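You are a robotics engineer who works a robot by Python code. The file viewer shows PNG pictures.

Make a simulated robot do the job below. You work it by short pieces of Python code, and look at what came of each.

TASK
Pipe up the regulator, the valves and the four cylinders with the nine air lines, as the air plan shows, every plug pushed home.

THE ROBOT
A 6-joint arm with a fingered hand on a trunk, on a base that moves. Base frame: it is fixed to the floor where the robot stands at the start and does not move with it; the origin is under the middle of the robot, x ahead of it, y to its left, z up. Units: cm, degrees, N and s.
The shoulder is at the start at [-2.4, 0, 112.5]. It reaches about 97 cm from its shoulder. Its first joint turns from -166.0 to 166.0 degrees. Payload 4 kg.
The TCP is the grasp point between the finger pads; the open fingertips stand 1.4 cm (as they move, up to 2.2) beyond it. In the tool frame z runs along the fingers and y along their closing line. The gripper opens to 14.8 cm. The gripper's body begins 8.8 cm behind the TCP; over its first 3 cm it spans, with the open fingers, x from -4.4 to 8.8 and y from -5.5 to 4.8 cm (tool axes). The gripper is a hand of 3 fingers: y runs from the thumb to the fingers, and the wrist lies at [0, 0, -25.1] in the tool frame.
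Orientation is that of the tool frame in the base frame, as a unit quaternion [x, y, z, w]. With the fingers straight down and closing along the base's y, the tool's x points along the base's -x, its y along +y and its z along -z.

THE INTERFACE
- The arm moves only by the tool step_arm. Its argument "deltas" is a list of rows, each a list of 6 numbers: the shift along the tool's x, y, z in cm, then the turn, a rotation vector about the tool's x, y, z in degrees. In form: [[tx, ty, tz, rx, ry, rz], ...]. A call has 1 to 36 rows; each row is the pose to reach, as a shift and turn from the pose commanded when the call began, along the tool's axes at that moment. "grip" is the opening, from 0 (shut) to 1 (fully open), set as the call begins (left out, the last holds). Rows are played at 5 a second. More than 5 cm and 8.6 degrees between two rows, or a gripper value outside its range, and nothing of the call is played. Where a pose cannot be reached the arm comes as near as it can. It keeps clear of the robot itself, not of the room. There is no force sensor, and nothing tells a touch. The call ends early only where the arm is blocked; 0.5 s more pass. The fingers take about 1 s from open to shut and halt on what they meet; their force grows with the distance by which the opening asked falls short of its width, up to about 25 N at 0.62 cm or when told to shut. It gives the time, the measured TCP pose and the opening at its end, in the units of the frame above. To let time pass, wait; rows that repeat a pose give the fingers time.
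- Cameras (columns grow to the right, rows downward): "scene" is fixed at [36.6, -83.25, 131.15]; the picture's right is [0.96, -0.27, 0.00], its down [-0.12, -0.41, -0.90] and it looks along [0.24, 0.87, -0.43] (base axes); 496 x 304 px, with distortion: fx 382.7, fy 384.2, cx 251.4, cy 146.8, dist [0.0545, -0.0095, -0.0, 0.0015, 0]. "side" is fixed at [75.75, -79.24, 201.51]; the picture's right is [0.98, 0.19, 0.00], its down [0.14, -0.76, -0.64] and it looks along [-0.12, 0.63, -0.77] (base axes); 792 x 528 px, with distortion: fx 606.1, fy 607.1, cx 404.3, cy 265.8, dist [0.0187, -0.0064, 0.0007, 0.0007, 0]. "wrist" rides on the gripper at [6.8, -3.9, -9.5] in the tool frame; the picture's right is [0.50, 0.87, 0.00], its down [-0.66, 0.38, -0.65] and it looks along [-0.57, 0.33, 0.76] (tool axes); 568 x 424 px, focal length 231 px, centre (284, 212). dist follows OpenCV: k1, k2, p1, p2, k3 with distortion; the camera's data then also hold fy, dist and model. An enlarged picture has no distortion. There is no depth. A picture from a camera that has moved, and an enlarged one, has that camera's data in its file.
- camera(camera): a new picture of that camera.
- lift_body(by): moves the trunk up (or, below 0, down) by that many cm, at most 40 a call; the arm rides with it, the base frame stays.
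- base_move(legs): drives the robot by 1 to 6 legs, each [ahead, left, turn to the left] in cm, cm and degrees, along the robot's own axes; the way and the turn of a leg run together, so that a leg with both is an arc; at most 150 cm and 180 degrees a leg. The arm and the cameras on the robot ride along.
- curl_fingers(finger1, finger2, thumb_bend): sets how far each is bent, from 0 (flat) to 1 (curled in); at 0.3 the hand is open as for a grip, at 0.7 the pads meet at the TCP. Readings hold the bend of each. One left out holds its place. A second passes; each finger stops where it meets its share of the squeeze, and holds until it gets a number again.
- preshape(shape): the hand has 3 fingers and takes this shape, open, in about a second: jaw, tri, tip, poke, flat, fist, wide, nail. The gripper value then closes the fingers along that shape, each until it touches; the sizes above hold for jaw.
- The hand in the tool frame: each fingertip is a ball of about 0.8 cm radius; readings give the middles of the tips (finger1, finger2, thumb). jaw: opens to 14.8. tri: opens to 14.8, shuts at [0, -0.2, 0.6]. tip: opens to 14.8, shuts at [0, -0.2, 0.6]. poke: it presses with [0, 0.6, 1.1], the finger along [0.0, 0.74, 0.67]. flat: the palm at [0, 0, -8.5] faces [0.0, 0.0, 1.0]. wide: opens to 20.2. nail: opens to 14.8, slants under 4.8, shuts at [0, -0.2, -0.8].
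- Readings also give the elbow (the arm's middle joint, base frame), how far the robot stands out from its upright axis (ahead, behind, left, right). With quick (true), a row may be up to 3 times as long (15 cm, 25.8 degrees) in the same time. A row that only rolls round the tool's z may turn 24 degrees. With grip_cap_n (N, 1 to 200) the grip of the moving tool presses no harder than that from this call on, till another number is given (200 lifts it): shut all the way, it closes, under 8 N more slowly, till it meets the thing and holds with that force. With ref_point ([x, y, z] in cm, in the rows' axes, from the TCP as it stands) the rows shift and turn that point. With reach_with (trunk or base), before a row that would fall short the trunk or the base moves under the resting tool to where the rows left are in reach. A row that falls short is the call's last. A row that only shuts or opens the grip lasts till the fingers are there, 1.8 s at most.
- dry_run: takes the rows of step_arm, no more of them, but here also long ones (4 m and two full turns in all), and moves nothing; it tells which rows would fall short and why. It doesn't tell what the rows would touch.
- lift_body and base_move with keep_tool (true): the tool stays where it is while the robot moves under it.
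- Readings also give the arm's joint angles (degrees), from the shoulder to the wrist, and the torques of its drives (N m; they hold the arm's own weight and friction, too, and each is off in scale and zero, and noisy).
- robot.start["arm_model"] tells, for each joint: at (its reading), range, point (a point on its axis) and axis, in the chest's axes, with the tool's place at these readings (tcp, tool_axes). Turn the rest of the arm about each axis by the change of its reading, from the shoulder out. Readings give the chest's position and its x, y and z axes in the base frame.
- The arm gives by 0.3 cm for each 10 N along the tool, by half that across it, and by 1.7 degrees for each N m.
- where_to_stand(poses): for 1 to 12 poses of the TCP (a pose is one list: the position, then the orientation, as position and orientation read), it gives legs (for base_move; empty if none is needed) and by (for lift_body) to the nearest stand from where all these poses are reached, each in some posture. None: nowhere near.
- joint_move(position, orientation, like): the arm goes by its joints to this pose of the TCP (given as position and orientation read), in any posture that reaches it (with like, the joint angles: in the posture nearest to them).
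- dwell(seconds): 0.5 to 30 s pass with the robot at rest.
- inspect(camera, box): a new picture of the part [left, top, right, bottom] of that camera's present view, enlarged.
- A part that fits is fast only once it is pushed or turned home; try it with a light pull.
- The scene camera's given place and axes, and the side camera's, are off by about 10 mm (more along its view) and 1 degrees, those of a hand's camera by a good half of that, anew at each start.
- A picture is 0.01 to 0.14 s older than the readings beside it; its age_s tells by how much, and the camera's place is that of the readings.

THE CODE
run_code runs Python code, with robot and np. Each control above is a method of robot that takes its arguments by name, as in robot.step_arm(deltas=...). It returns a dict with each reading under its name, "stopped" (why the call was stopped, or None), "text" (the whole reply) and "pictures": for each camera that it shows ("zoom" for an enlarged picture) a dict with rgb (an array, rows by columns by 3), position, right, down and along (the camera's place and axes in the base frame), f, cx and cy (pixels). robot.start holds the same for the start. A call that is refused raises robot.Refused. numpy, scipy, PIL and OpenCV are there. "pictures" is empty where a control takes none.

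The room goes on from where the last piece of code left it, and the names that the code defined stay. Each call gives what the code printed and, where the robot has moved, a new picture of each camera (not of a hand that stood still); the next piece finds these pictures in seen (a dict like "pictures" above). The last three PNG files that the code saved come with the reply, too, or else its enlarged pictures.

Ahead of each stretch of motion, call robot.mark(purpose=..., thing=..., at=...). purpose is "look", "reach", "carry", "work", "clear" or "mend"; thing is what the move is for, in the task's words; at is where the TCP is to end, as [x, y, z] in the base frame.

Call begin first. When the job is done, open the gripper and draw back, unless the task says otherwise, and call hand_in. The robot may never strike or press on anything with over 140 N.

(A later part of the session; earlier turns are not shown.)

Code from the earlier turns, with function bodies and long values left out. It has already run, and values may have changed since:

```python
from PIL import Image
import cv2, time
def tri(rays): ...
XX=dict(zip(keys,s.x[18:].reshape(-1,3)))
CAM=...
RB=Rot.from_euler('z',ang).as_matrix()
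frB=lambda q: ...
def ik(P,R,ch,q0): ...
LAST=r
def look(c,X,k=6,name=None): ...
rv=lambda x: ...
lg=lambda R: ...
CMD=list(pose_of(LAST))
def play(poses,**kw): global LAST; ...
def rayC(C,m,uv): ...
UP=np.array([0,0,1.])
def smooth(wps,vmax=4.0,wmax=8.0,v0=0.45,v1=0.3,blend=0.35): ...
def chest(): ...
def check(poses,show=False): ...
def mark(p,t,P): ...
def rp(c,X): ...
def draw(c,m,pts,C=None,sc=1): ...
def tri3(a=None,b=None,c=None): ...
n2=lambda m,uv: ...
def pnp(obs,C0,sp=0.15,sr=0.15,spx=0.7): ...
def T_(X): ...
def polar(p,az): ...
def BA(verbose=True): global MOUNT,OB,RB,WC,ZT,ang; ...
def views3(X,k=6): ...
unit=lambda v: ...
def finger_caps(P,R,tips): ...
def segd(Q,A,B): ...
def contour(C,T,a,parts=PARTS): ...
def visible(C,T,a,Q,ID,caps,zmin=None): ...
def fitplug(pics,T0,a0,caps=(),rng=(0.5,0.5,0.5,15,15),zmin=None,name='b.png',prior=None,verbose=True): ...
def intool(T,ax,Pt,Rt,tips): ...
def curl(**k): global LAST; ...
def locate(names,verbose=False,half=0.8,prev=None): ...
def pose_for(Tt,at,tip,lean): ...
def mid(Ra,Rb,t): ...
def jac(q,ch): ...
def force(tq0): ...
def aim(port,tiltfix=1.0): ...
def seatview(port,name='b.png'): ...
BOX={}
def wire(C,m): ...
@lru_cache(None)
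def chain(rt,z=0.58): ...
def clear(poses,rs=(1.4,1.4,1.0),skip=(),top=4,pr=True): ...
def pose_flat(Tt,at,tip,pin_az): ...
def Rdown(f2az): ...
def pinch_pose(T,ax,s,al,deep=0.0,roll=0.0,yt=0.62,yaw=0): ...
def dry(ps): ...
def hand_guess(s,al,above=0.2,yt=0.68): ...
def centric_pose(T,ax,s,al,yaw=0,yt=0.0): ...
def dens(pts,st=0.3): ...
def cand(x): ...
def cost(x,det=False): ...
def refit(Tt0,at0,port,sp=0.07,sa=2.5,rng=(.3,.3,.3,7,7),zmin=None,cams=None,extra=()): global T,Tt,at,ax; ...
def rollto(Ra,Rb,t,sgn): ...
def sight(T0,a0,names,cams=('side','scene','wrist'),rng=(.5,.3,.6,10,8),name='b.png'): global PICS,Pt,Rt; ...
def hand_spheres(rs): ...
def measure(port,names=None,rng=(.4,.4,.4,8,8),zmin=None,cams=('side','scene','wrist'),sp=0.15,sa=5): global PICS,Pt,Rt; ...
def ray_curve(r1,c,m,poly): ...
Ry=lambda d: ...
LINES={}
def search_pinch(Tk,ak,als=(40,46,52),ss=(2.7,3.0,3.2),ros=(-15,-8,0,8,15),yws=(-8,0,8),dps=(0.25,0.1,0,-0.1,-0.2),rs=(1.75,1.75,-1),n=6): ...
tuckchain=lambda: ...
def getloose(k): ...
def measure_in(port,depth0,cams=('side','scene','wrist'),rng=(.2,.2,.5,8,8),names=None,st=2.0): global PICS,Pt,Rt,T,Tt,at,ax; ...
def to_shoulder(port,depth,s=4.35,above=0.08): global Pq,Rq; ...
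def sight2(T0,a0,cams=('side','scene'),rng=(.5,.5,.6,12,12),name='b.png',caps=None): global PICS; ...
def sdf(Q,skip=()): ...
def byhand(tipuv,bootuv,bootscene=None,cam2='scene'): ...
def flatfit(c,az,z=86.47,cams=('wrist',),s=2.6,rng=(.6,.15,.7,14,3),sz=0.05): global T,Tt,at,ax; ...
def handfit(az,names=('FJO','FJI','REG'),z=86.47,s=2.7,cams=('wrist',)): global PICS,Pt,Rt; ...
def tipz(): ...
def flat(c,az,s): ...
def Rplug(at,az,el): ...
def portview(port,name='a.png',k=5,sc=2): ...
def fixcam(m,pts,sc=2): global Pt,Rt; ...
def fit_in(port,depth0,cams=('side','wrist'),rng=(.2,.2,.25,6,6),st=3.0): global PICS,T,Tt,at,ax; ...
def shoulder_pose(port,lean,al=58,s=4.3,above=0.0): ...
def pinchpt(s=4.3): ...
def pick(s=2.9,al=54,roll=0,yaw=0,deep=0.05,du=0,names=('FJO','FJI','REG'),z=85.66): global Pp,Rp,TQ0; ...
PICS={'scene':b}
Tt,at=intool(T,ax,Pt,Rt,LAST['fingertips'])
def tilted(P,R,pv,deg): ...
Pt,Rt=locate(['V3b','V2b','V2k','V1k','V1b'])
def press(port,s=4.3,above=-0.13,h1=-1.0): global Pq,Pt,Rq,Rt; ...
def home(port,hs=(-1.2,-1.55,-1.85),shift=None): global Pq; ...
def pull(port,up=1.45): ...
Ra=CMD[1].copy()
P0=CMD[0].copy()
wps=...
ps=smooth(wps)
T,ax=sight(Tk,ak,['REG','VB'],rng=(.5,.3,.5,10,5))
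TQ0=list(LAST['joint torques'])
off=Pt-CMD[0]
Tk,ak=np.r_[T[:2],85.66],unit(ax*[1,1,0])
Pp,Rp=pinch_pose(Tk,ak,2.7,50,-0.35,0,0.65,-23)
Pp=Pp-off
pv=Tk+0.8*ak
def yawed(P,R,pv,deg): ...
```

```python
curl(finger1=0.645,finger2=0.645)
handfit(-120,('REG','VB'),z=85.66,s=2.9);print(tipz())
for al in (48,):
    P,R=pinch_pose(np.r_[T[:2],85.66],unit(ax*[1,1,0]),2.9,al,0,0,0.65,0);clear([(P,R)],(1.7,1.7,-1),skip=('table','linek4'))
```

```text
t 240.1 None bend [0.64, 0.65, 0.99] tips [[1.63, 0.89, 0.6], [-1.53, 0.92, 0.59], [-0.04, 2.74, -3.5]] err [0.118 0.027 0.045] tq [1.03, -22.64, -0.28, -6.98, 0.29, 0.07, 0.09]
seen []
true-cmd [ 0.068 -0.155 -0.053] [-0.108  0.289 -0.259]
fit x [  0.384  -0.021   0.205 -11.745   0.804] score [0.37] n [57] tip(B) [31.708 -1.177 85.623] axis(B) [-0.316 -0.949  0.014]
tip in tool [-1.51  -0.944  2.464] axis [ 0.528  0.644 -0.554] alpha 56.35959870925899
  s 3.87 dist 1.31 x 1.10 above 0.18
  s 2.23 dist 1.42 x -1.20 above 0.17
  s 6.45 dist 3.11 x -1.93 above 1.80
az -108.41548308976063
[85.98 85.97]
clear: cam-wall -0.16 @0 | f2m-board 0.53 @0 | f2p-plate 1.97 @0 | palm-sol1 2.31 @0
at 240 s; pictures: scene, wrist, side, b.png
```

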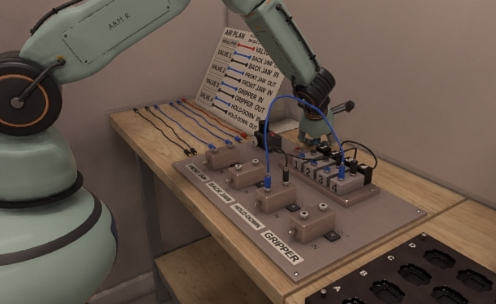

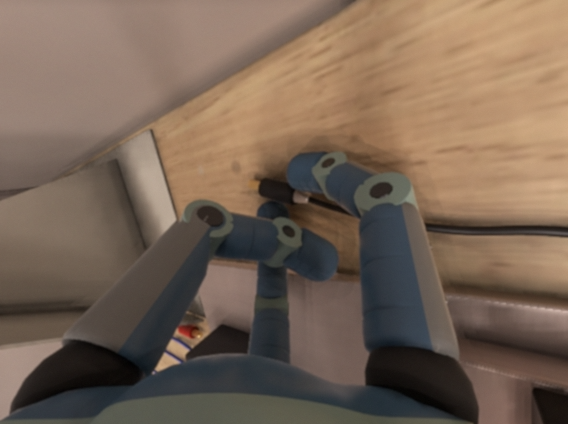

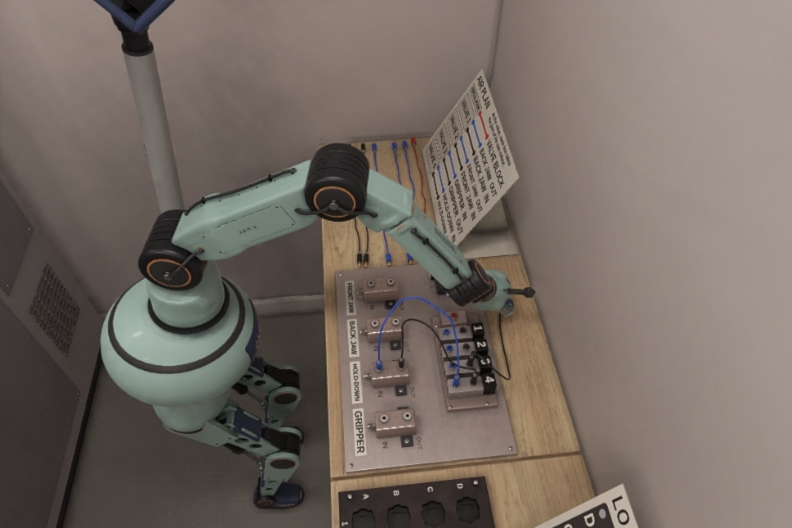

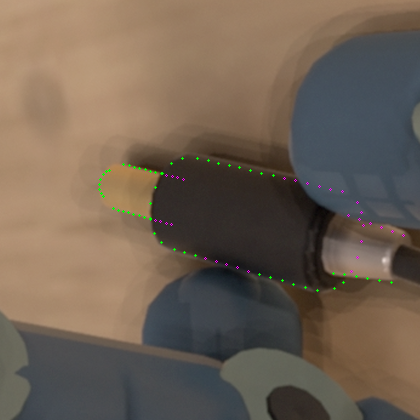

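```python
off=Pt-CMD[0];Tk,ak=np.r_[T[:2],85.66],unit(ax*[1,1,0])
Pp,Rp=pinch_pose(Tk,ak,2.8,48,-0.6,0,0.65,-1);Pp=Pp+RB@[-0.55,0,0]
clear([(Pp,Rp),(Pp-0.8*UP,Rp)],(1.75,1.75,-1),skip=('table','linek4'))
Pp=Pp-off
ps=smooth([(Pp,Rp)],wmax=7);check(ps);clear([(p+off,r) for p,r in ps],(1.75,1.75,-1),skip=('table','linek4'))
mark('reach','rear black line, second plug',Pp)
play(ps);print(tipz())
handfit(-106,('REG','VB'),z=85.66,s=2.9)
```

```text
clear: f2m-board 0.02 @1 | cam-wall 0.45 @0 | f2p-plate 1.54 @1 | palm-sol1 2.04 @1
rows 7 ik err 0.00 min [10. 47.  0. 69. 55. 34. 62.] max [13. 56.  0. 88. 74. 57. 65.] end [13. 56.  0. 69. 55. 57. 62.]
clear: cam-wall 0.45 @6 | f2m-board 0.56 @4 | wrist-25-lineb2 1.71 @0 | f2p-plate 2.05 @6
t 242.0 stopped None TCP(B) [30.331 -3.552 87.13 ] err [ 0.081 -0.    -0.004] [-0.255  0.091 -0.177] gap 3.21
  tips [[1.63, 0.89, 0.6], [-1.6, 0.95, 0.61], [-0.04, 2.74, -3.5]] q [13.3, 55.8, 0.0, 68.7, 54.4, 57.2, 62.0] tq [1.0, -25.16, -0.34, -6.86, 0.56, 0.14, 0.02]
[86.09 86.04]
seen []
true-cmd [ 0.083 -0.215 -0.106] [-0.235  0.031 -0.288]
fit x [-0.212  0.008 -0.043 -0.741 -0.056] score [0.37] n [65] tip(B) [31.346 -0.959 85.669] axis(B) [-0.263 -0.965 -0.001]
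tip in tool [ 0.005 -1.32   3.001] axis [ 0.077  0.744 -0.663] alpha 48.44562964055831
  s 3.36 dist 1.41 x 1.36 above 0.32
  s 3.15 dist 1.88 x -1.85 above 0.27
  s 7.33 dist 2.24 x -0.61 above 2.15
az -105.258580763591
at 242 s; pictures: scene, wrist, side, b.png
```

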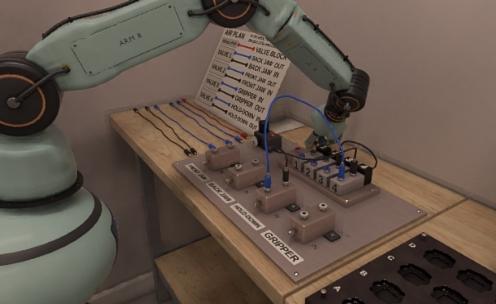

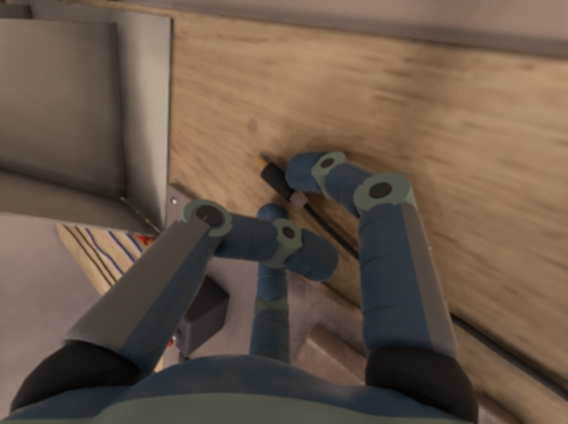

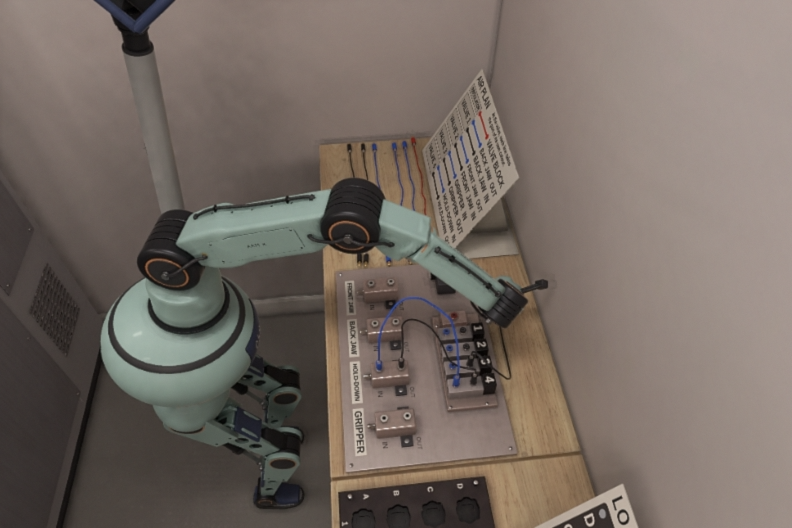

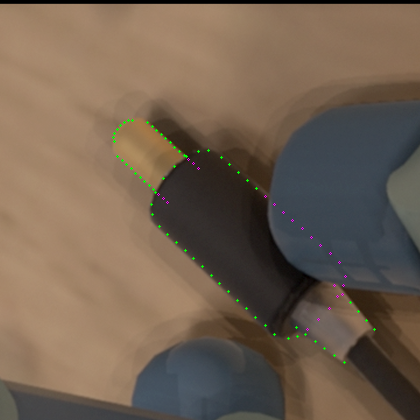

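```python
pv=Pt+Rt@np.array([0,0.7,0.55])-(Pt-CMD[0])
Pp,Rp=yawed(CMD[0],CMD[1],pv,2.5);Pp=Pp+RB@[0.05,0,0]-0.1*ax
curl(finger1=0.656,finger2=0.656);TQ0=list(LAST['joint torques'])
play([(Pp+UP*h,Rp) for h in (-0.35,-0.7,-0.95)]);print('F',force(TQ0),tipz())
curl(finger1=0.76,finger2=0.76);print('F',force(TQ0),tipz())
handfit(-106,('REG','VB'),z=85.66,s=2.9)
```

```text
t 242.8 None bend [0.65, 0.65, 0.99] tips [[1.51, 0.87, 0.51], [-1.49, 0.94, 0.64], [-0.04, 2.74, -3.5]] err [ 0.09  -0.003  0.006] tq [1.11, -24.71, -0.26, -7.41, 0.48, 0.22, 0.07]
t 243.9 stopped None TCP(B) [30.333 -3.479 86.62 ] err [ 0.012 -0.026  0.436] [-0.226 -0.181 -0.438] gap 3.22
  tips [[1.43, 0.69, 0.48], [-1.56, 0.74, 0.46], [-0.04, 2.74, -3.5]] q [13.3, 57.6, 0.0, 65.7, 53.1, 59.4, 61.5] tq [1.39, -16.9, 0.19, -3.48, -1.12, -0.94, 0.04]
F [-0.363  0.381 12.805] [85.81 85.78]
t 245.1 None bend [0.69, 0.69, 1.0] tips [[1.11, 0.22, 0.42], [-1.2, 0.2, 0.39], [0.03, 2.7, -3.75]] err [ 0.122 -0.112  0.166] tq [0.9, -22.91, -0.38, -6.5, 0.01, 0.01, 0.09]
F [0.263 0.047 3.045] [85.89 85.92]
seen []
true-cmd [-0.074 -0.34   0.016] [-0.198  0.005 -0.226]
fit x [-0.003  0.002 -0.202 -0.477  0.03 ] score [0.38] n [56] tip(B) [31.105 -0.776 85.661] axis(B) [-0.268 -0.964  0.001]
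tip in tool [-0.069 -1.979  2.492] axis [ 0.028  0.745 -0.667] alpha 48.18270104613587
  s 3.05 dist 1.10 x 1.09 above 0.08
  s 2.99 dist 1.22 x -1.22 above 0.11
  s 7.65 dist 1.53 x -0.12 above 1.53
az -105.522543625938
at 245 s; pictures: scene, wrist, side, b.png
```

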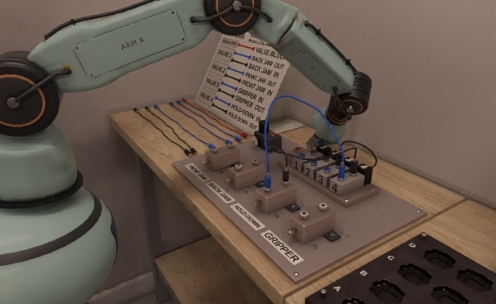

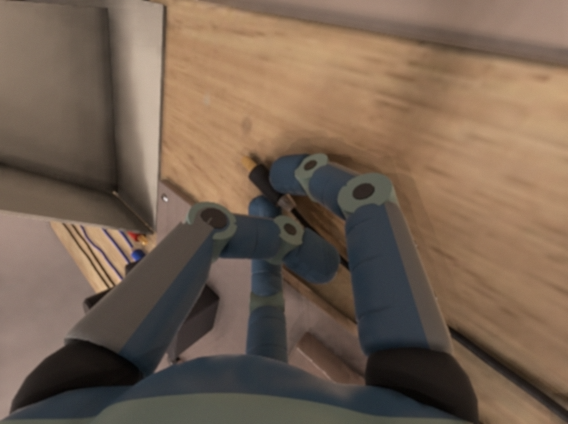

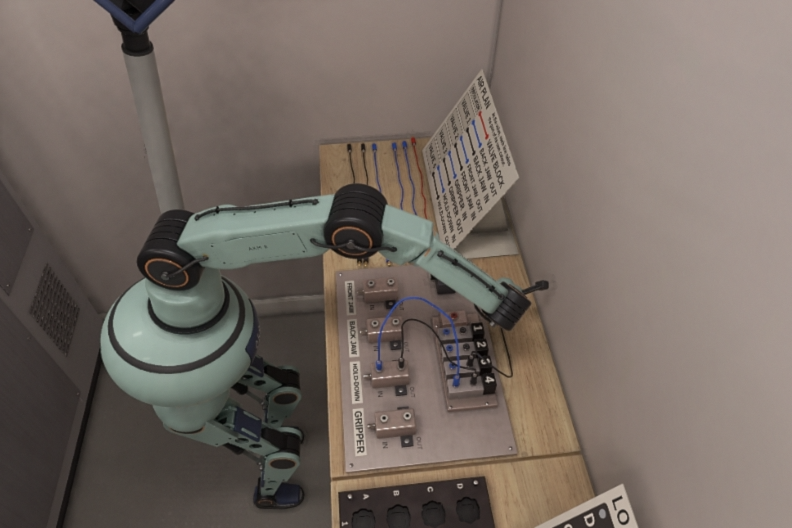

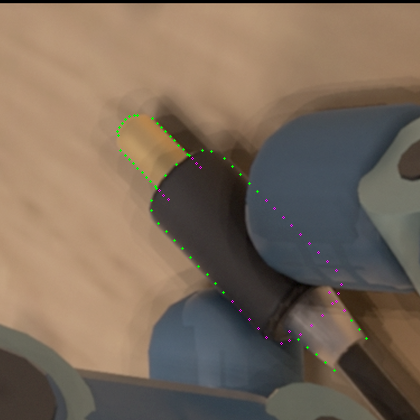

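```python
Ph,Rh=pose_for(Tt,at,XX['GRO']+1.2*UP,-110);Ph=Ph-RB@[0.05,-0.1,0.05]
wps=[(CMD[0]+RB@[-0.6,-0.6,5],CMD[1]),(frB([27,-14,101]),Rplug(at,-95,15)),(frB([25,-28,102]),Rplug(at,-70,30)),(frB([19,-37,101]),Rplug(at,-25,38)),(frB([11,-37.5,100]),Rplug(at,25,50)),(frB([5.5,-35.5,98]),Rplug(at,62,80)),(Ph,Rh)]
ps=smooth(wps,vmax=3.0);ok=check(ps);clear(ps[1:],(1.4,1.4,-1),top=5,skip=('table','linek4'));print(ok)
```

```text
rows 33 ik err 0.00 min [  13.   30.    0.   36.    4.   54. -144.] max [53. 56.  0. 91. 53. 91. 70.] end [  53.   46.    0.   85.   44.   82. -144.]
clear: cam-wall 0.68 @0 | f2d-board 3.32 @0 | f2dT-portGRO 3.62 @31 | f2m-plate 4.06 @0 | f2p-sol1 4.22 @0
True
at 245 s; pictures: none, as the robot has not moved
```

```python
mark('carry','rear black line, second plug to GRIPPER OUT',Ph)
play(ps)
measure('GRO',sp=0.35,sa=10,rng=(.7,.7,.5,14,14))
```

```text
t 252.1 stopped None TCP(B) [  4.438 -33.892  95.11 ] err [ 0.066  0.109 -0.011] [-0.01  -0.283  0.012] gap 3.39
  tips [[0.99, 0.15, 0.34], [-1.28, 0.66, 0.6], [0.03, 2.7, -3.75]] q [53.5, 45.7, 0.0, 84.7, 44.5, 82.3, -144.2] tq [2.62, -22.09, -0.41, -6.62, 0.4, 0.44, 0.08]
seen ['GRO', 'GRI', 'V1b', 'BJO', 'BJI']
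pnp 5 maxerr 0.18 bad []
true-cmd [ 0.128 -0.042  0.094] [ 0.035 -0.246 -0.063]
fit x [ 0.11   0.175  0.243  1.717 -7.799] score [0.15, 0.14, 0.38] n [8, 54, 60] tip(B) [  5.027 -33.46   92.335] axis(B) [-0.139  0.029  0.99 ]
tip in tool [-0.347 -1.654  2.461] axis [ 0.164  0.72  -0.674] alpha 47.618816240394914
  s 2.95 dist 0.92 x 0.85 above 0.31
  s 2.77 dist 1.42 x -1.39 above -0.22
  s 7.38 dist 1.77 x -0.84 above 1.54
moved in hand [-0.278  0.324 -0.031] 7.934336482663434  tip-port [0.427 0.134 1.501] tilt [-7.968  1.666]
at 253 s; pictures: scene, wrist, side, b.png
```

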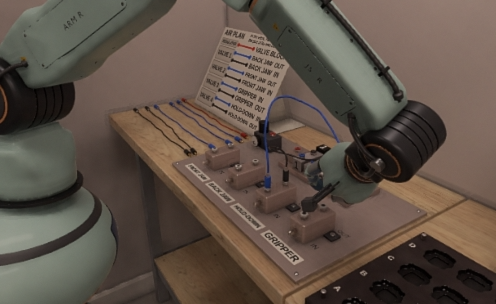

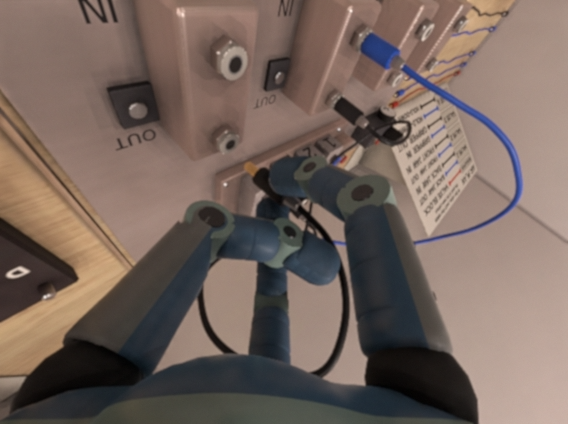

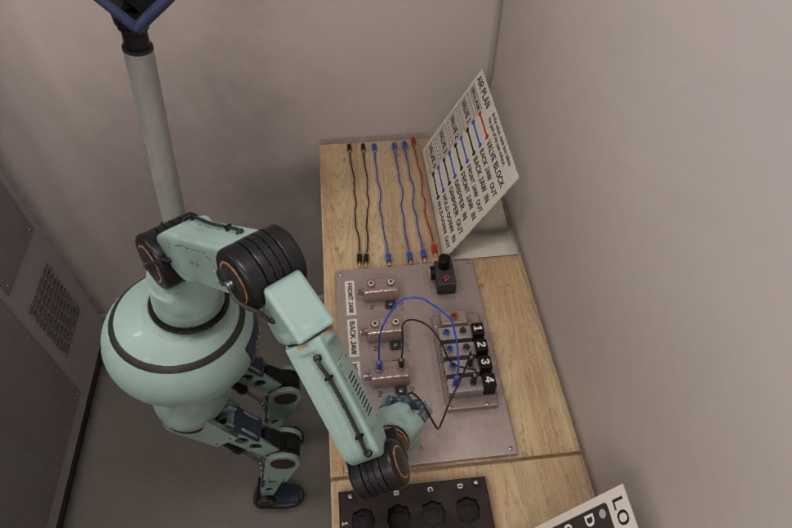

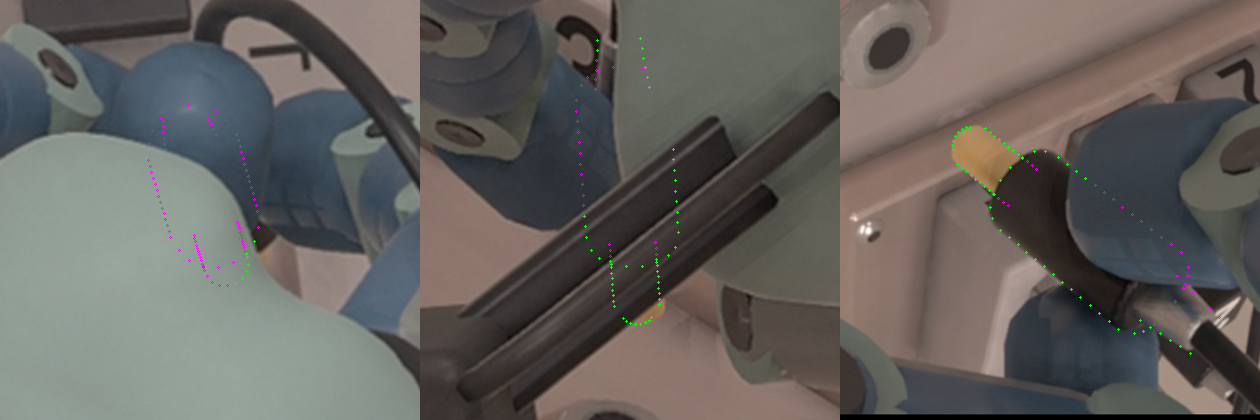

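```python
def showpics(sc=2):
    for c,n in zip(('side','scene','wrist'),('a.png','b.png','c.png')):
        if c in PICS:
            im=PICS[c]['rgb'];k=1 if c=='side' else sc
            Image.fromarray(cv2.resize((255*(im/255.)**0.8).astype('u1'),None,fx=k,fy=k,interpolation=cv2.INTER_CUBIC)).save(n)
showpics()
```

```text
at 253 s; pictures: a.png, b.png, c.png
```

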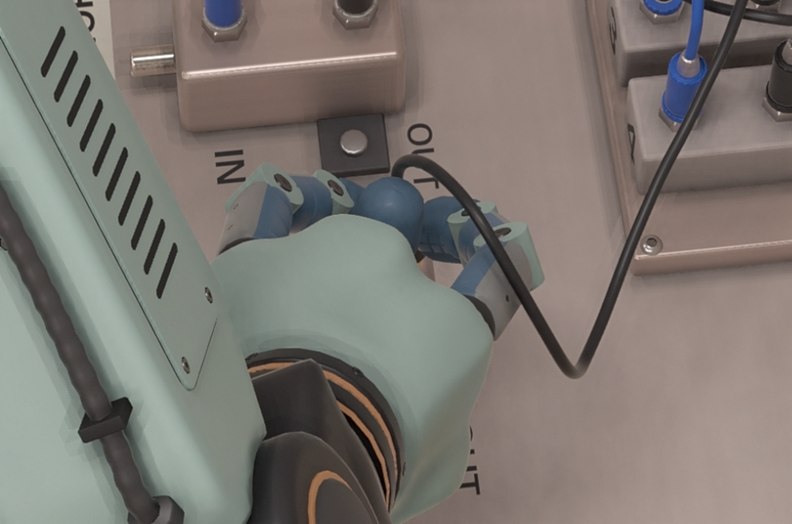

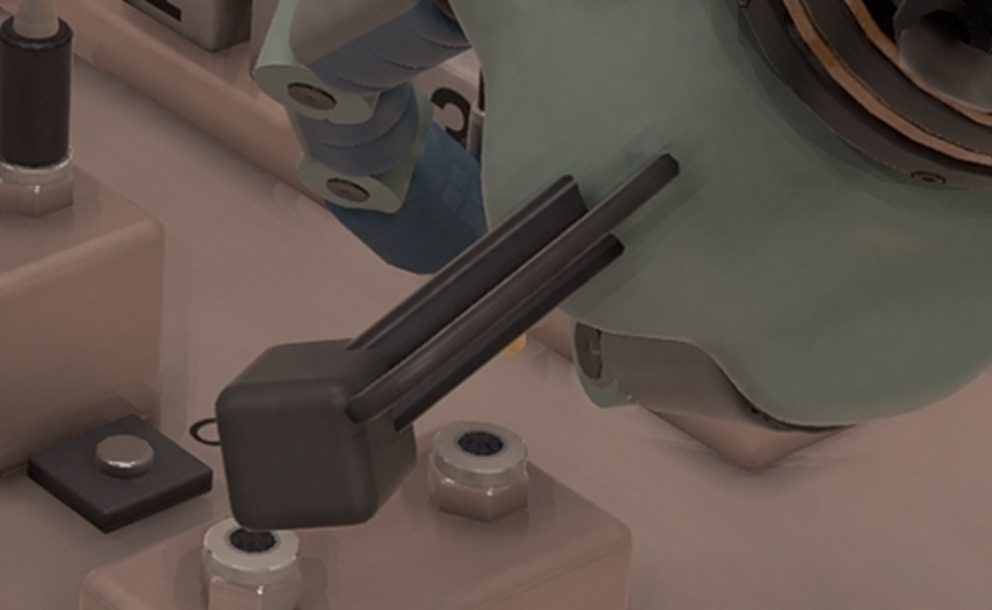

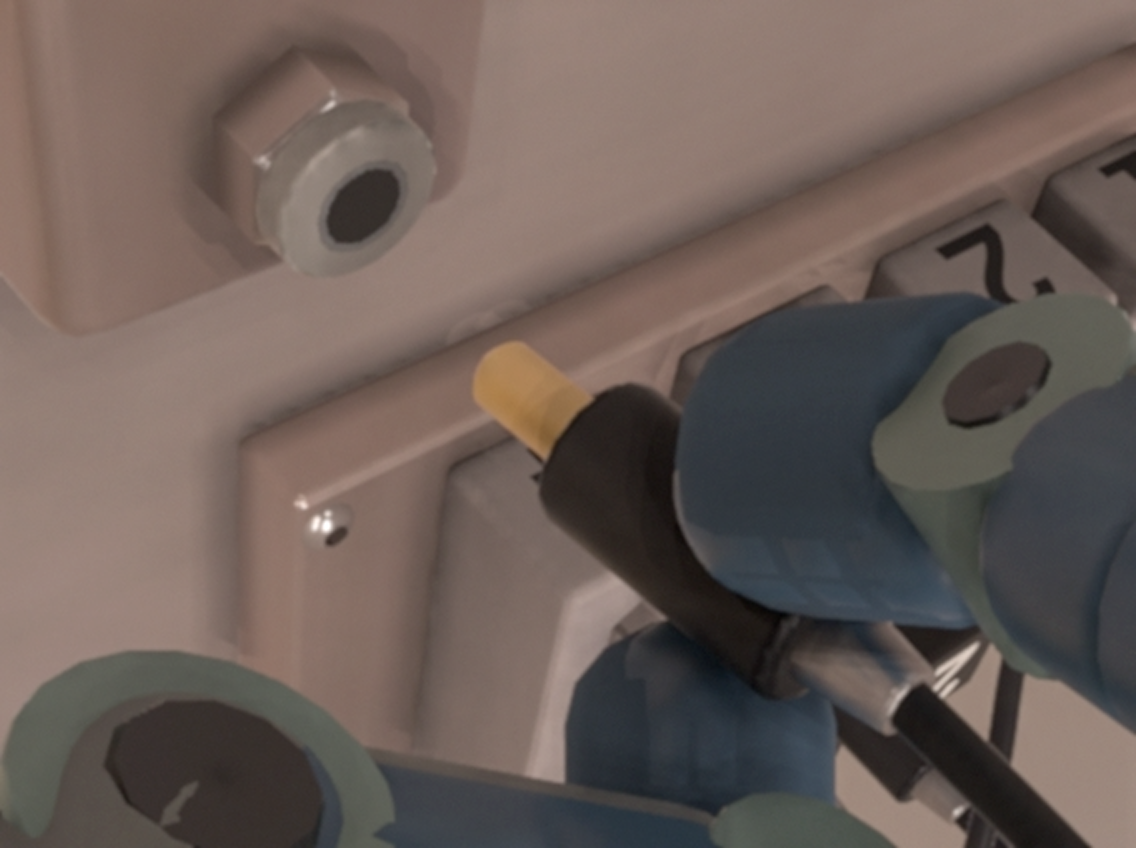

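```python
rw=rayC(CAM['wrist'],PICS['wrist'],(505/2,376/2));rs=rayC(CAM['scene'],PICS['scene'],(506/2,335/2));rd=rayC(CAM['side'],PICS['side'],(422,272))
for r in ([rw,rs],[rw,rd],[rs,rd],[rw,rs,rd]): print((tri(r)-XX['GRO'])@RB)
A=tri([rw,rs,rd]);mp=Pt+Rt@np.mean(LAST['fingertips'][:2],0)
r2=rayC(CAM['wrist'],PICS['wrist'],(912/2,705/2));d2=unit(r2[1])
tp=[Pt+Rt@np.array(t) for t in LAST['fingertips'][:2]]
for t in np.arange(11.5,14,0.25):
    B=r2[0]+d2*t;a_=unit(B-A);print(t,round(np.linalg.norm(B-A),2),np.degrees(a_@RB)[:2].round(1),[round(np.linalg.norm(np.cross(q-A,a_)),2) for q in tp])
```

```text
[0.747 0.382 1.444]
[0.942 0.315 1.227]
[0.884 0.256 1.395]
[0.887 0.345 1.33 ]
11.5 5.07 [-20.5  -7.2] [np.float64(0.68), np.float64(1.62)]
11.75 4.93 [-18.8  -5.7] [np.float64(0.74), np.float64(1.54)]
12.0 4.8 [-17.   -4.1] [np.float64(0.83), np.float64(1.45)]
12.25 4.68 [-15.1  -2.5] [np.float64(0.94), np.float64(1.37)]
12.5 4.57 [-13.   -0.7] [np.float64(1.06), np.float64(1.29)]
12.75 4.47 [-10.8   1.1] [np.float64(1.2), np.float64(1.21)]
13.0 4.38 [-8.5  3. ] [np.float64(1.35), np.float64(1.15)]
13.25 4.3 [-6.  5.] [np.float64(1.51), np.float64(1.11)]
13.5 4.24 [-3.5  7. ] [np.float64(1.67), np.float64(1.09)]
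13.75 4.2 [-0.8  9.1] [np.float64(1.83), np.float64(1.09)]
at 253 s; pictures: none, as the robot has not moved
```

```python
A=tri([rw,rs]);caps=[(A_,B_,r-0.1) for A_,B_,r in finger_caps(Pt,Rt,LAST['fingertips'])]
a0=unit(RB@np.array([-0.17,0.02,1]));T0=A-0.15*a0
def pri(T,a):
    q=T+0.15*a;ds=[np.linalg.norm(np.cross(p-T,a)) for p in tp]
    return 0.5*(np.linalg.norm(np.cross(q-rs[0],unit(rs[1])))/0.04)**2+0.5*(np.linalg.norm(np.cross(q-rd[0],unit(rd[1])))/0.12)**2+0.5*((ds[0]-ds[1])/0.1)**2
T,ax=fitplug([(CAM['wrist'],PICS['wrist'])],T0,a0,caps,rng=(.3,.3,.3,6,6),prior=pri)
Tt,at=intool(T,ax,Pt,Rt,LAST['fingertips']);print((T-XX['GRO'])@RB,np.degrees(ax@RB))
P0i,R0i=aim('GRO');print((P0i-CMD[0])@RB,lg(R0i@CMD[1].T)@RB)
ps=[((CMD[0]+P0i+0.7*UP)/2,mid(CMD[1],R0i,0.55)),(P0i+0.35*UP,R0i)];assert check(ps);clear(ps+[(P0i-0.8*UP,R0i)],(1.4,1.4,-1),skip=('portGRO','linek4'))
play(ps);TQ0=list(LAST['joint torques'])
measure('GRO',sp=0.12,sa=4,rng=(.3,.3,.3,6,6),cams=('wrist',))
X=XX['GRO']+0.8*UP;PICS['side']=look('side',X);PICS['scene']=look('scene',X);showpics()
```

```text
fit x [ 0.002  0.044 -0.006 -0.079  0.639] score [0.35] n [51] tip(B) [  5.403 -33.212  92.13 ] axis(B) [-0.157  0.018  0.987]
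tip in tool [-0.611 -1.557  2.869] axis [ 0.177  0.707 -0.685] alpha 46.80310642866865
  s 3.22 dist 1.22 x 1.03 above 0.62
  s 3.00 dist 1.22 x -1.20 above 0.09
  s 7.66 dist 1.94 x -0.71 above 1.77
[0.803 0.383 1.296] [-8.97   1.053 56.58 ]
[-0.323 -0.439 -1.186] [ 1.057  9.007 -0.   ]
rows 2 ik err 0.00 min [  52.   47.    0.   79.   39.   84. -138.] max [  53.   48.    0.   82.   41.   86. -134.] end [  52.   48.    0.   79.   39.   86. -134.]
clear: f2dT-GR 2.38 @2 | f1dT-portGRI 2.89 @2 | f2dT-GRfoot 5.98 @2 | f1dT-GRrod 6.31 @2
t 253.4 stopped None TCP(B) [  4.227 -34.413  94.37 ] err [0.178 0.027 0.086] [ 0.015  0.007 -0.167] gap 3.41
  tips [[0.99, 0.15, 0.34], [-1.28, 0.66, 0.6], [0.03, 2.7, -3.75]] q [52.0, 48.5, 0.0, 79.0, 39.0, 85.7, -133.9] tq [2.14, -22.96, -0.23, -7.03, 0.27, 0.57, 0.12]
seen ['GRI', 'BJO', 'BJI']
pnp 3 maxerr 0.18 bad []
true-cmd [ 0.138 -0.022  0.022] [ 0.074  0.004 -0.122]
fit x [-0.02  -0.076  0.028  2.388  1.895] score [0.4] n [51] tip(B) [  4.469 -33.64   91.162] axis(B) [0.037 0.041 0.998]
tip in tool [-0.526 -1.622  2.781] axis [ 0.161  0.744 -0.649] alpha 49.54731658788035
  s 3.15 dist 1.22 x 1.01 above 0.67
  s 2.99 dist 1.26 x -1.24 above 0.14
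  s 7.54 dist 2.19 x -0.66 above 2.05
moved in hand [ 0.085 -0.064 -0.088] 3.0462272343478247  tip-port [-0.131 -0.045  0.328] tilt [2.141 2.336]
at 253 s; pictures: scene, wrist, side, a.png, b.png, c.png
```

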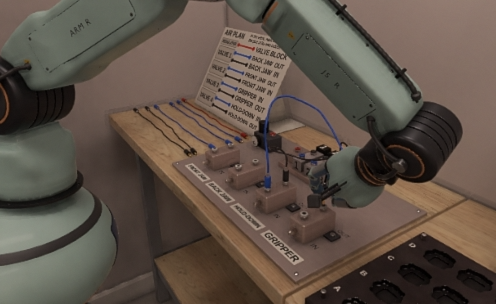

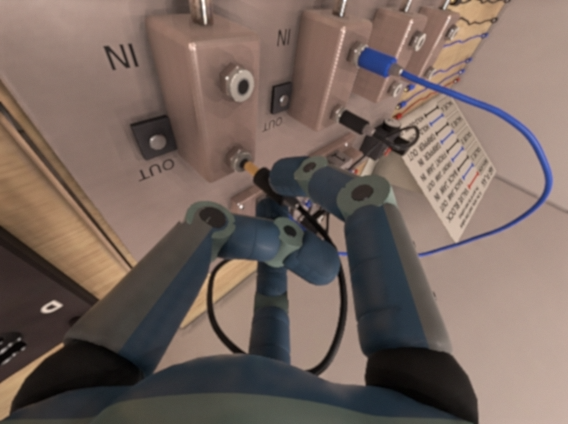

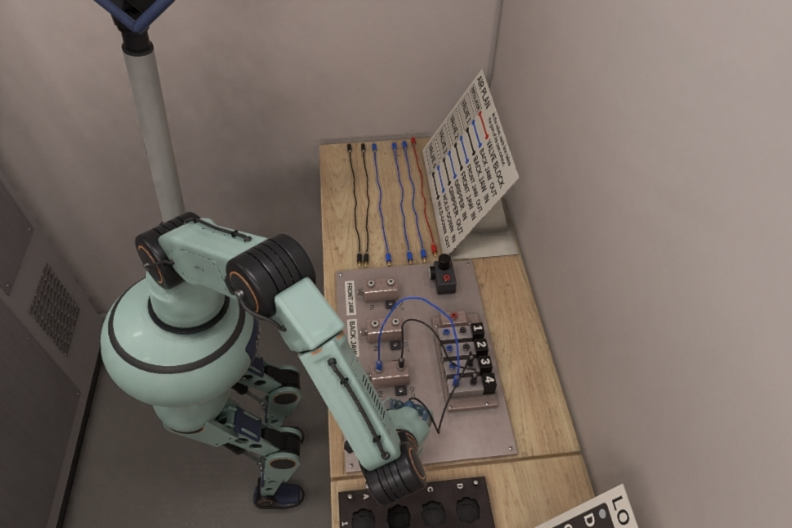

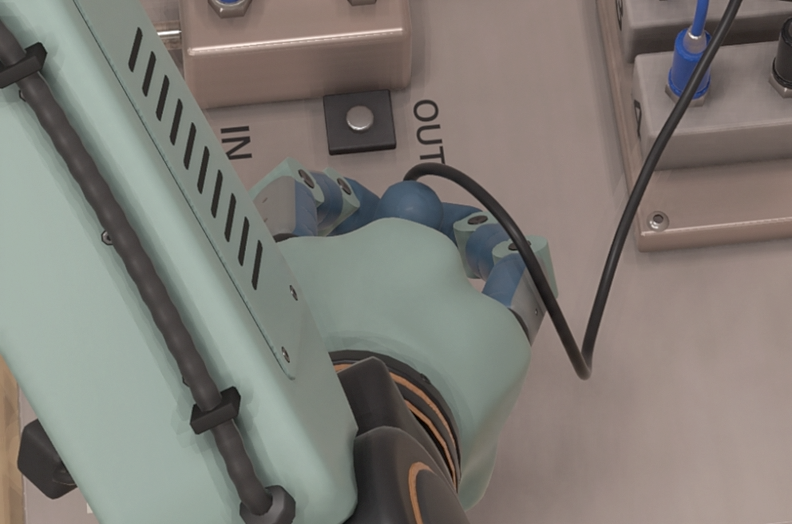

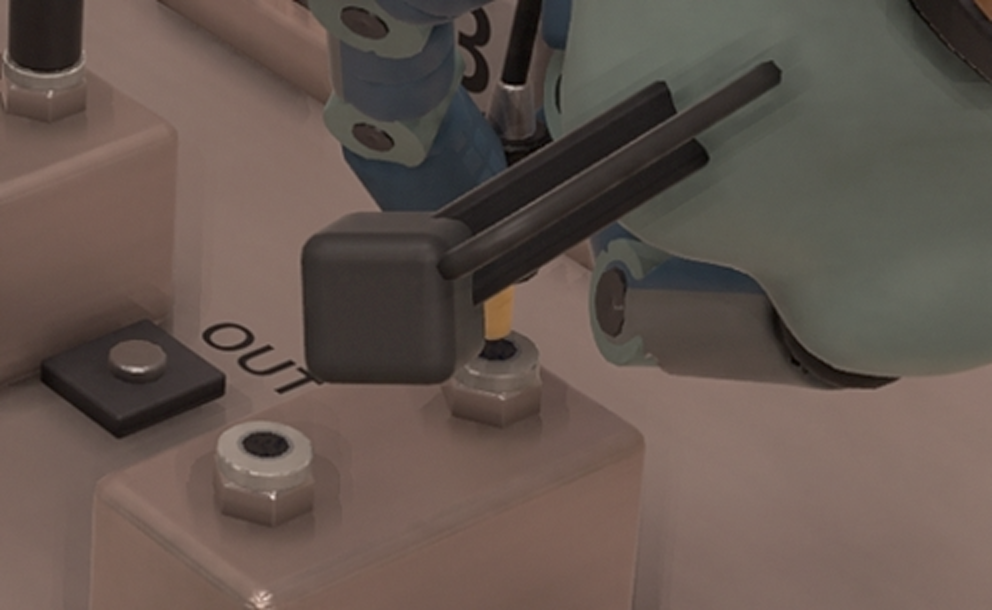

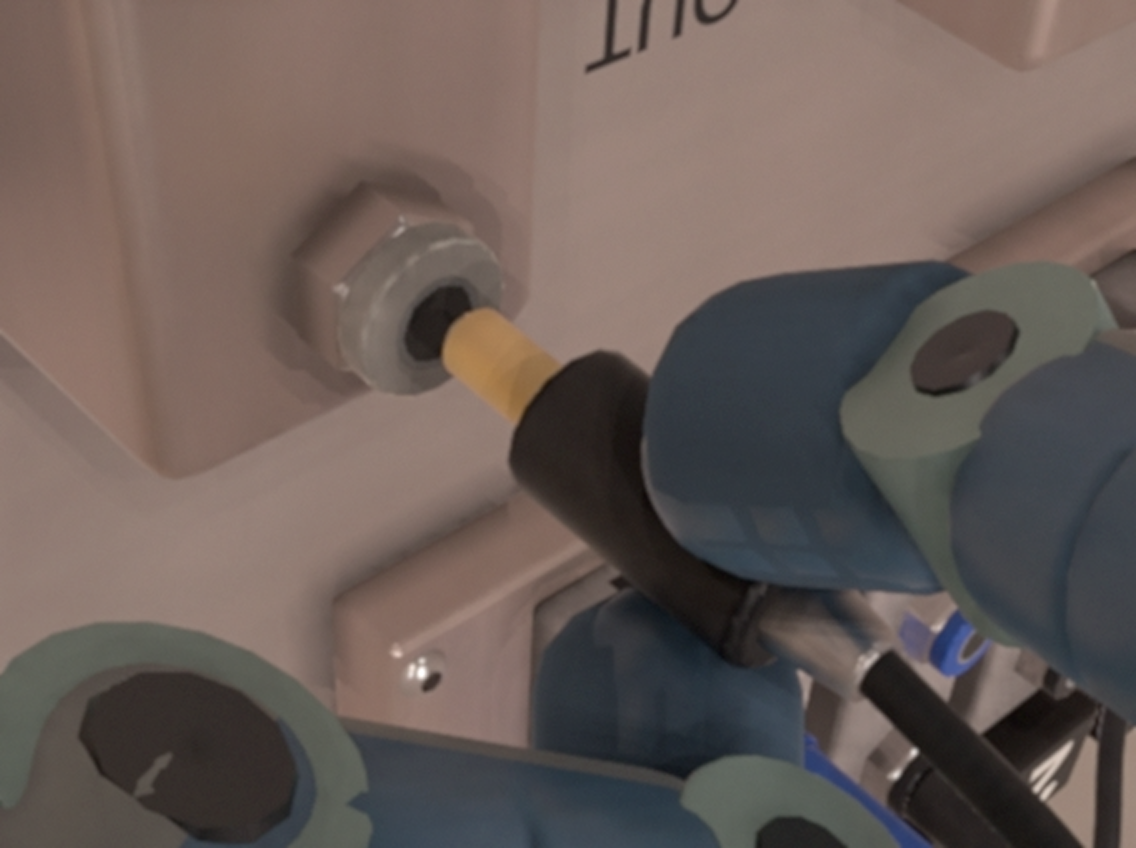

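```python
_fc0=globals().get('_fc0') or finger_caps
def finger_caps(P,R,tips):
    f=lambda p:P+R@np.array(p)
    return _fc0(P,R,tips)+[(f([6.9,-3.95,-9.6]),f([7.7,-4.4,-10.7]),1.4),(f([2.5,-1.5,-11.6]),f([7,-4,-10.6]),0.85),(f([0,-3,-10.6]),f([2.6,1.5,-10.6]),1.9),(f([0,-3,-10.6]),f([-2.6,1.5,-10.6]),1.9),(f([2.6,1.5,-10.6]),f([-2.6,1.5,-10.6]),1.9)]
fixcam(PICS['wrist'],{'GRO':(438,323)})
refit(Tt.copy(),at.copy(),'GRO',sp=0.15,sa=4,cams=('scene','wrist'))
```

```text
{'GRI': array([-0.326, -0.149]), 'BJO': array([ 0.011, -0.072]), 'BJI': array([-0.068,  0.128]), 'GRO': array([0.483, 0.151])} true-cmd [ 0.132 -0.024  0.034]
fit x [-0.007  0.026 -0.014 -1.492  0.468] score [0.4, 0] n [23, 0] tip(B) [  4.482 -33.619  91.159] axis(B) [0.045 0.015 0.999]
tip in tool [-0.534 -1.612  2.811] axis [ 0.144  0.731 -0.666] alpha 48.20730884113504
  s 3.16 dist 1.26 x 1.07 above 0.63
  s 3.03 dist 1.20 x -1.18 above 0.10
  s 7.61 dist 2.02 x -0.53 above 1.93
moved in hand [-0.009  0.009  0.03 ] 1.5636402288171125  tip-port [-0.118 -0.025  0.325] tilt [2.554 0.862]
at 253 s; pictures: b.png
```

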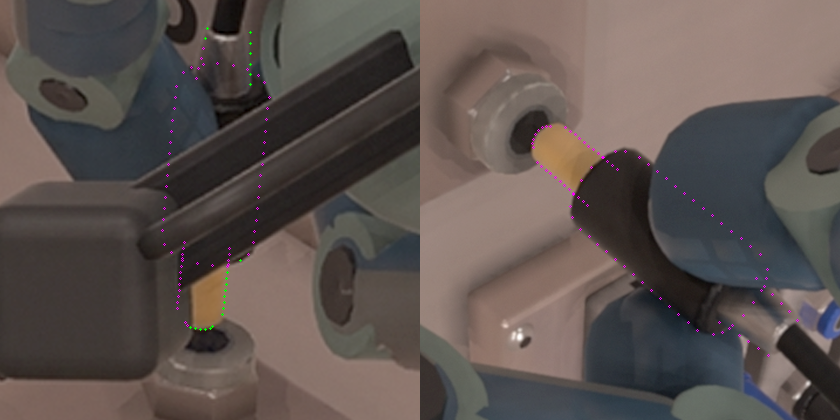

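```python
_vis0=globals().get('_vis0') or visible
def visible(C,T,a,Q,ID,caps,zmin):
    return _vis0(C,T,a,Q,ID,[(A,B,r) for A,B,r in caps if segd(C[0][None],A,B)[0]>r+0.3],zmin)
refit(Tt.copy(),at.copy(),'GRO',sp=0.15,sa=4,cams=('scene','wrist'))
```

```text
fit x [-0.008 -0.047  0.03   1.655 -0.431] score [0.35, 0.41] n [22, 51] tip(B) [  4.445 -33.661  91.192] axis(B) [0.037 0.044 0.998]
tip in tool [-0.511 -1.628  2.753] axis [ 0.162  0.745 -0.647] alpha 49.713349842900335
  s 3.13 dist 1.20 x 0.99 above 0.65
  s 2.97 dist 1.27 x -1.25 above 0.13
  s 7.52 dist 2.19 x -0.68 above 2.05
moved in hand [ 0.024 -0.015 -0.058] 1.7098239094156829  tip-port [-0.155 -0.067  0.358] tilt [2.122 2.516]
at 253 s; pictures: b.png
```

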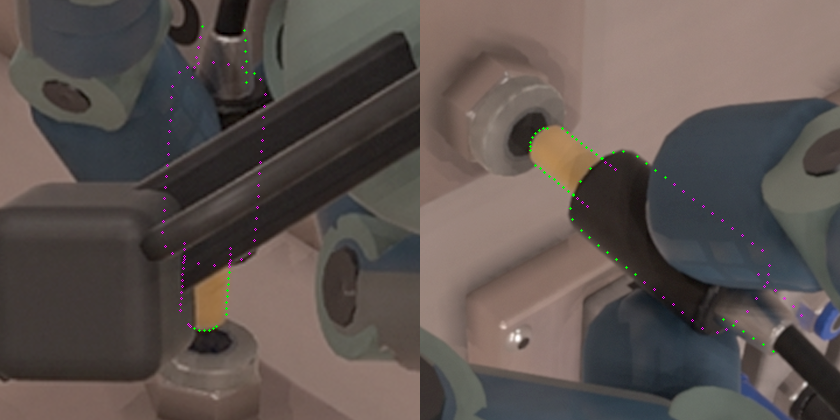

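```python
T=T+RB@[0.045,0.03,-0.03]
P0i,R0i=aim('GRO',0.7);fw=unit(R0i[:,2]*[1,1,0])
mark('work','black line plug into GRIPPER OUT',P0i-1.2*UP)
play([(P0i+UP*h,R0i) for h in (0.2,0.0,-0.15)]);print('F',force(TQ0))
Pt,Rt=locate(['GRI','BJO','BJI','FJI','FJO']);print('by hand pose',(Pt+Rt@Tt-XX['GRO'])@RB)
X=XX['GRO']+0.8*UP;PICS={'wrist':look('wrist',X,5),'scene':look('scene',X)};showpics()
```

```text
t 254.3 stopped None TCP(B) [  4.263 -34.498  93.81 ] err [0.186 0.001 0.043] [ 0.071 -0.053 -0.109] gap 3.41
  tips [[0.99, 0.15, 0.34], [-1.28, 0.66, 0.6], [0.03, 2.7, -3.75]] q [52.6, 50.1, 0.0, 78.2, 40.5, 86.9, -135.7] tq [2.62, -22.81, -0.1, -6.59, 0.32, 0.48, 0.04]
F [-0.147 -0.048  0.453]
seen ['GRI', 'BJO', 'BJI']
pnp 3 maxerr 0.19 bad []
true-cmd [ 0.16  -0.077  0.099] [ 0.191 -0.053 -0.066]
by hand pose [-0.017 -0.075 -0.058]
at 254 s; pictures: scene, wrist, side, b.png, c.png
```

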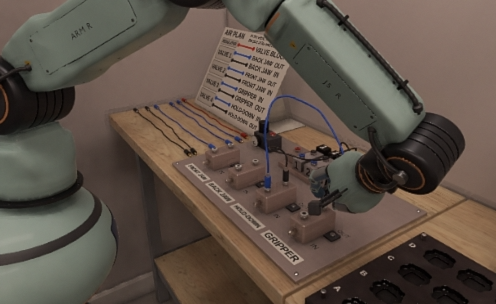

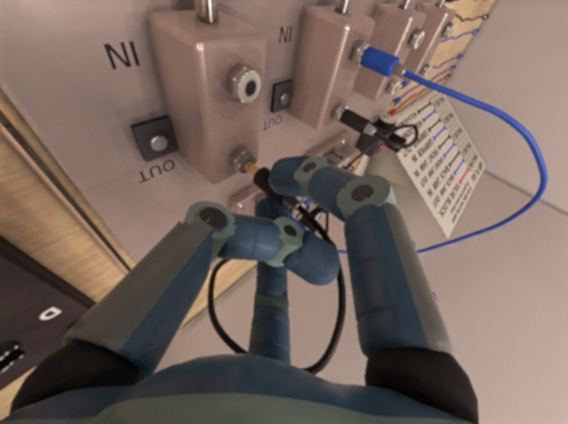

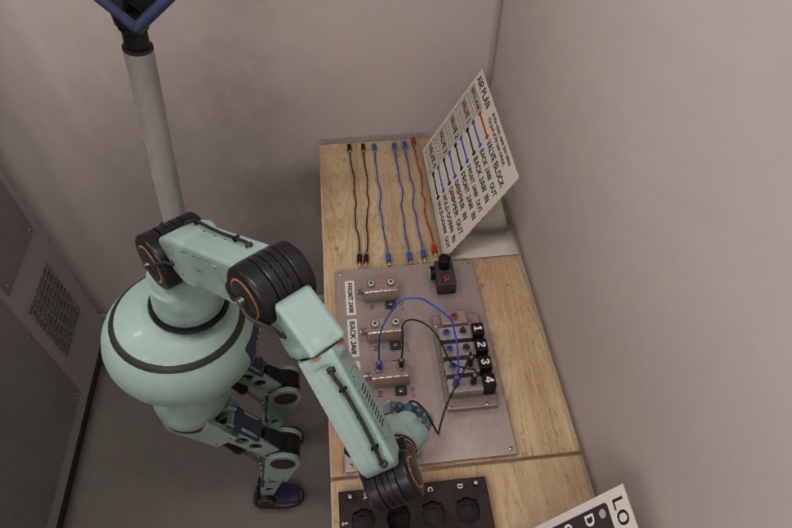

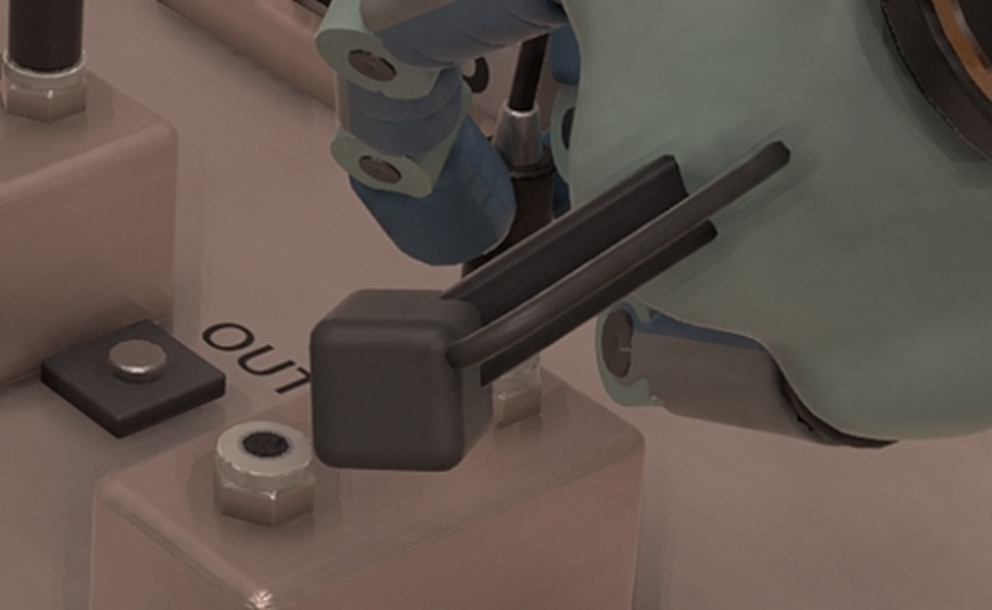

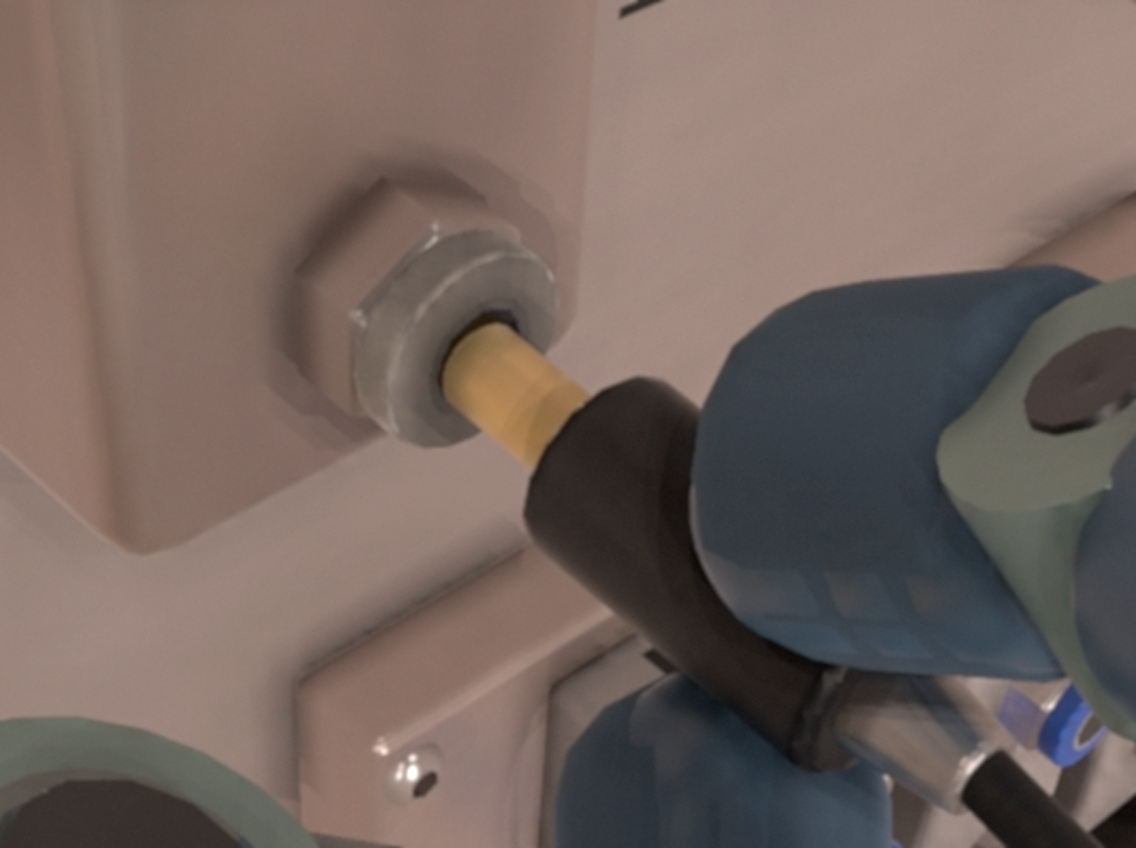

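```python
P0i=P0i+RB@[0,0.06,0]
play([(P0i+UP*h+fw*f,R0i) for h,f in ((-0.3,0),(-0.5,0),(-0.7,0.03),(-0.85,0.06))]);print('F',force(TQ0))
Pt,Rt=locate(['GRI','BJO','BJI','FJI','FJO']);fit_in('GRO',0.5,cams=('scene','wrist'),st=4,rng=(.2,.2,.3,7,7))
```

```text
t 255.6 stopped None TCP(B) [  4.143 -34.377  93.18 ] err [0.053 0.003 0.113] [ 0.071 -0.053 -0.109] gap 3.38
  tips [[0.97, 0.36, 0.45], [-1.21, 0.8, 0.58], [0.03, 2.7, -3.75]] q [52.5, 50.6, 0.0, 78.5, 40.6, 86.2, -136.2] tq [1.98, -20.42, 0.0, -5.35, -0.11, -0.22, 0.06]
F [-0.301 -1.143  5.748]
seen ['GRI', 'BJO', 'BJI']
pnp 3 maxerr 0.21 bad []
true-cmd [ 0.059 -0.063  0.144] [ 0.076 -0.143 -0.117]
fit x [ 0.049  0.007 -0.124  2.894  1.067] score [0.31, 0.42] n [13, 31] tip(B) [  4.585 -33.606  90.212] axis(B) [0.019 0.05  0.999]
tip in tool [-0.595 -1.565  2.662] axis [ 0.167  0.769 -0.617] alpha 51.929894644325195
  s 3.11 dist 1.18 x 1.05 above 0.51
  s 3.00 dist 1.14 x -1.11 above 0.14
  s 7.34 dist 2.41 x -0.60 above 2.30
tip-port [-0.015 -0.011 -0.622] tilt [1.066 2.89 ]
at 256 s; pictures: scene, wrist, side, b.png
```

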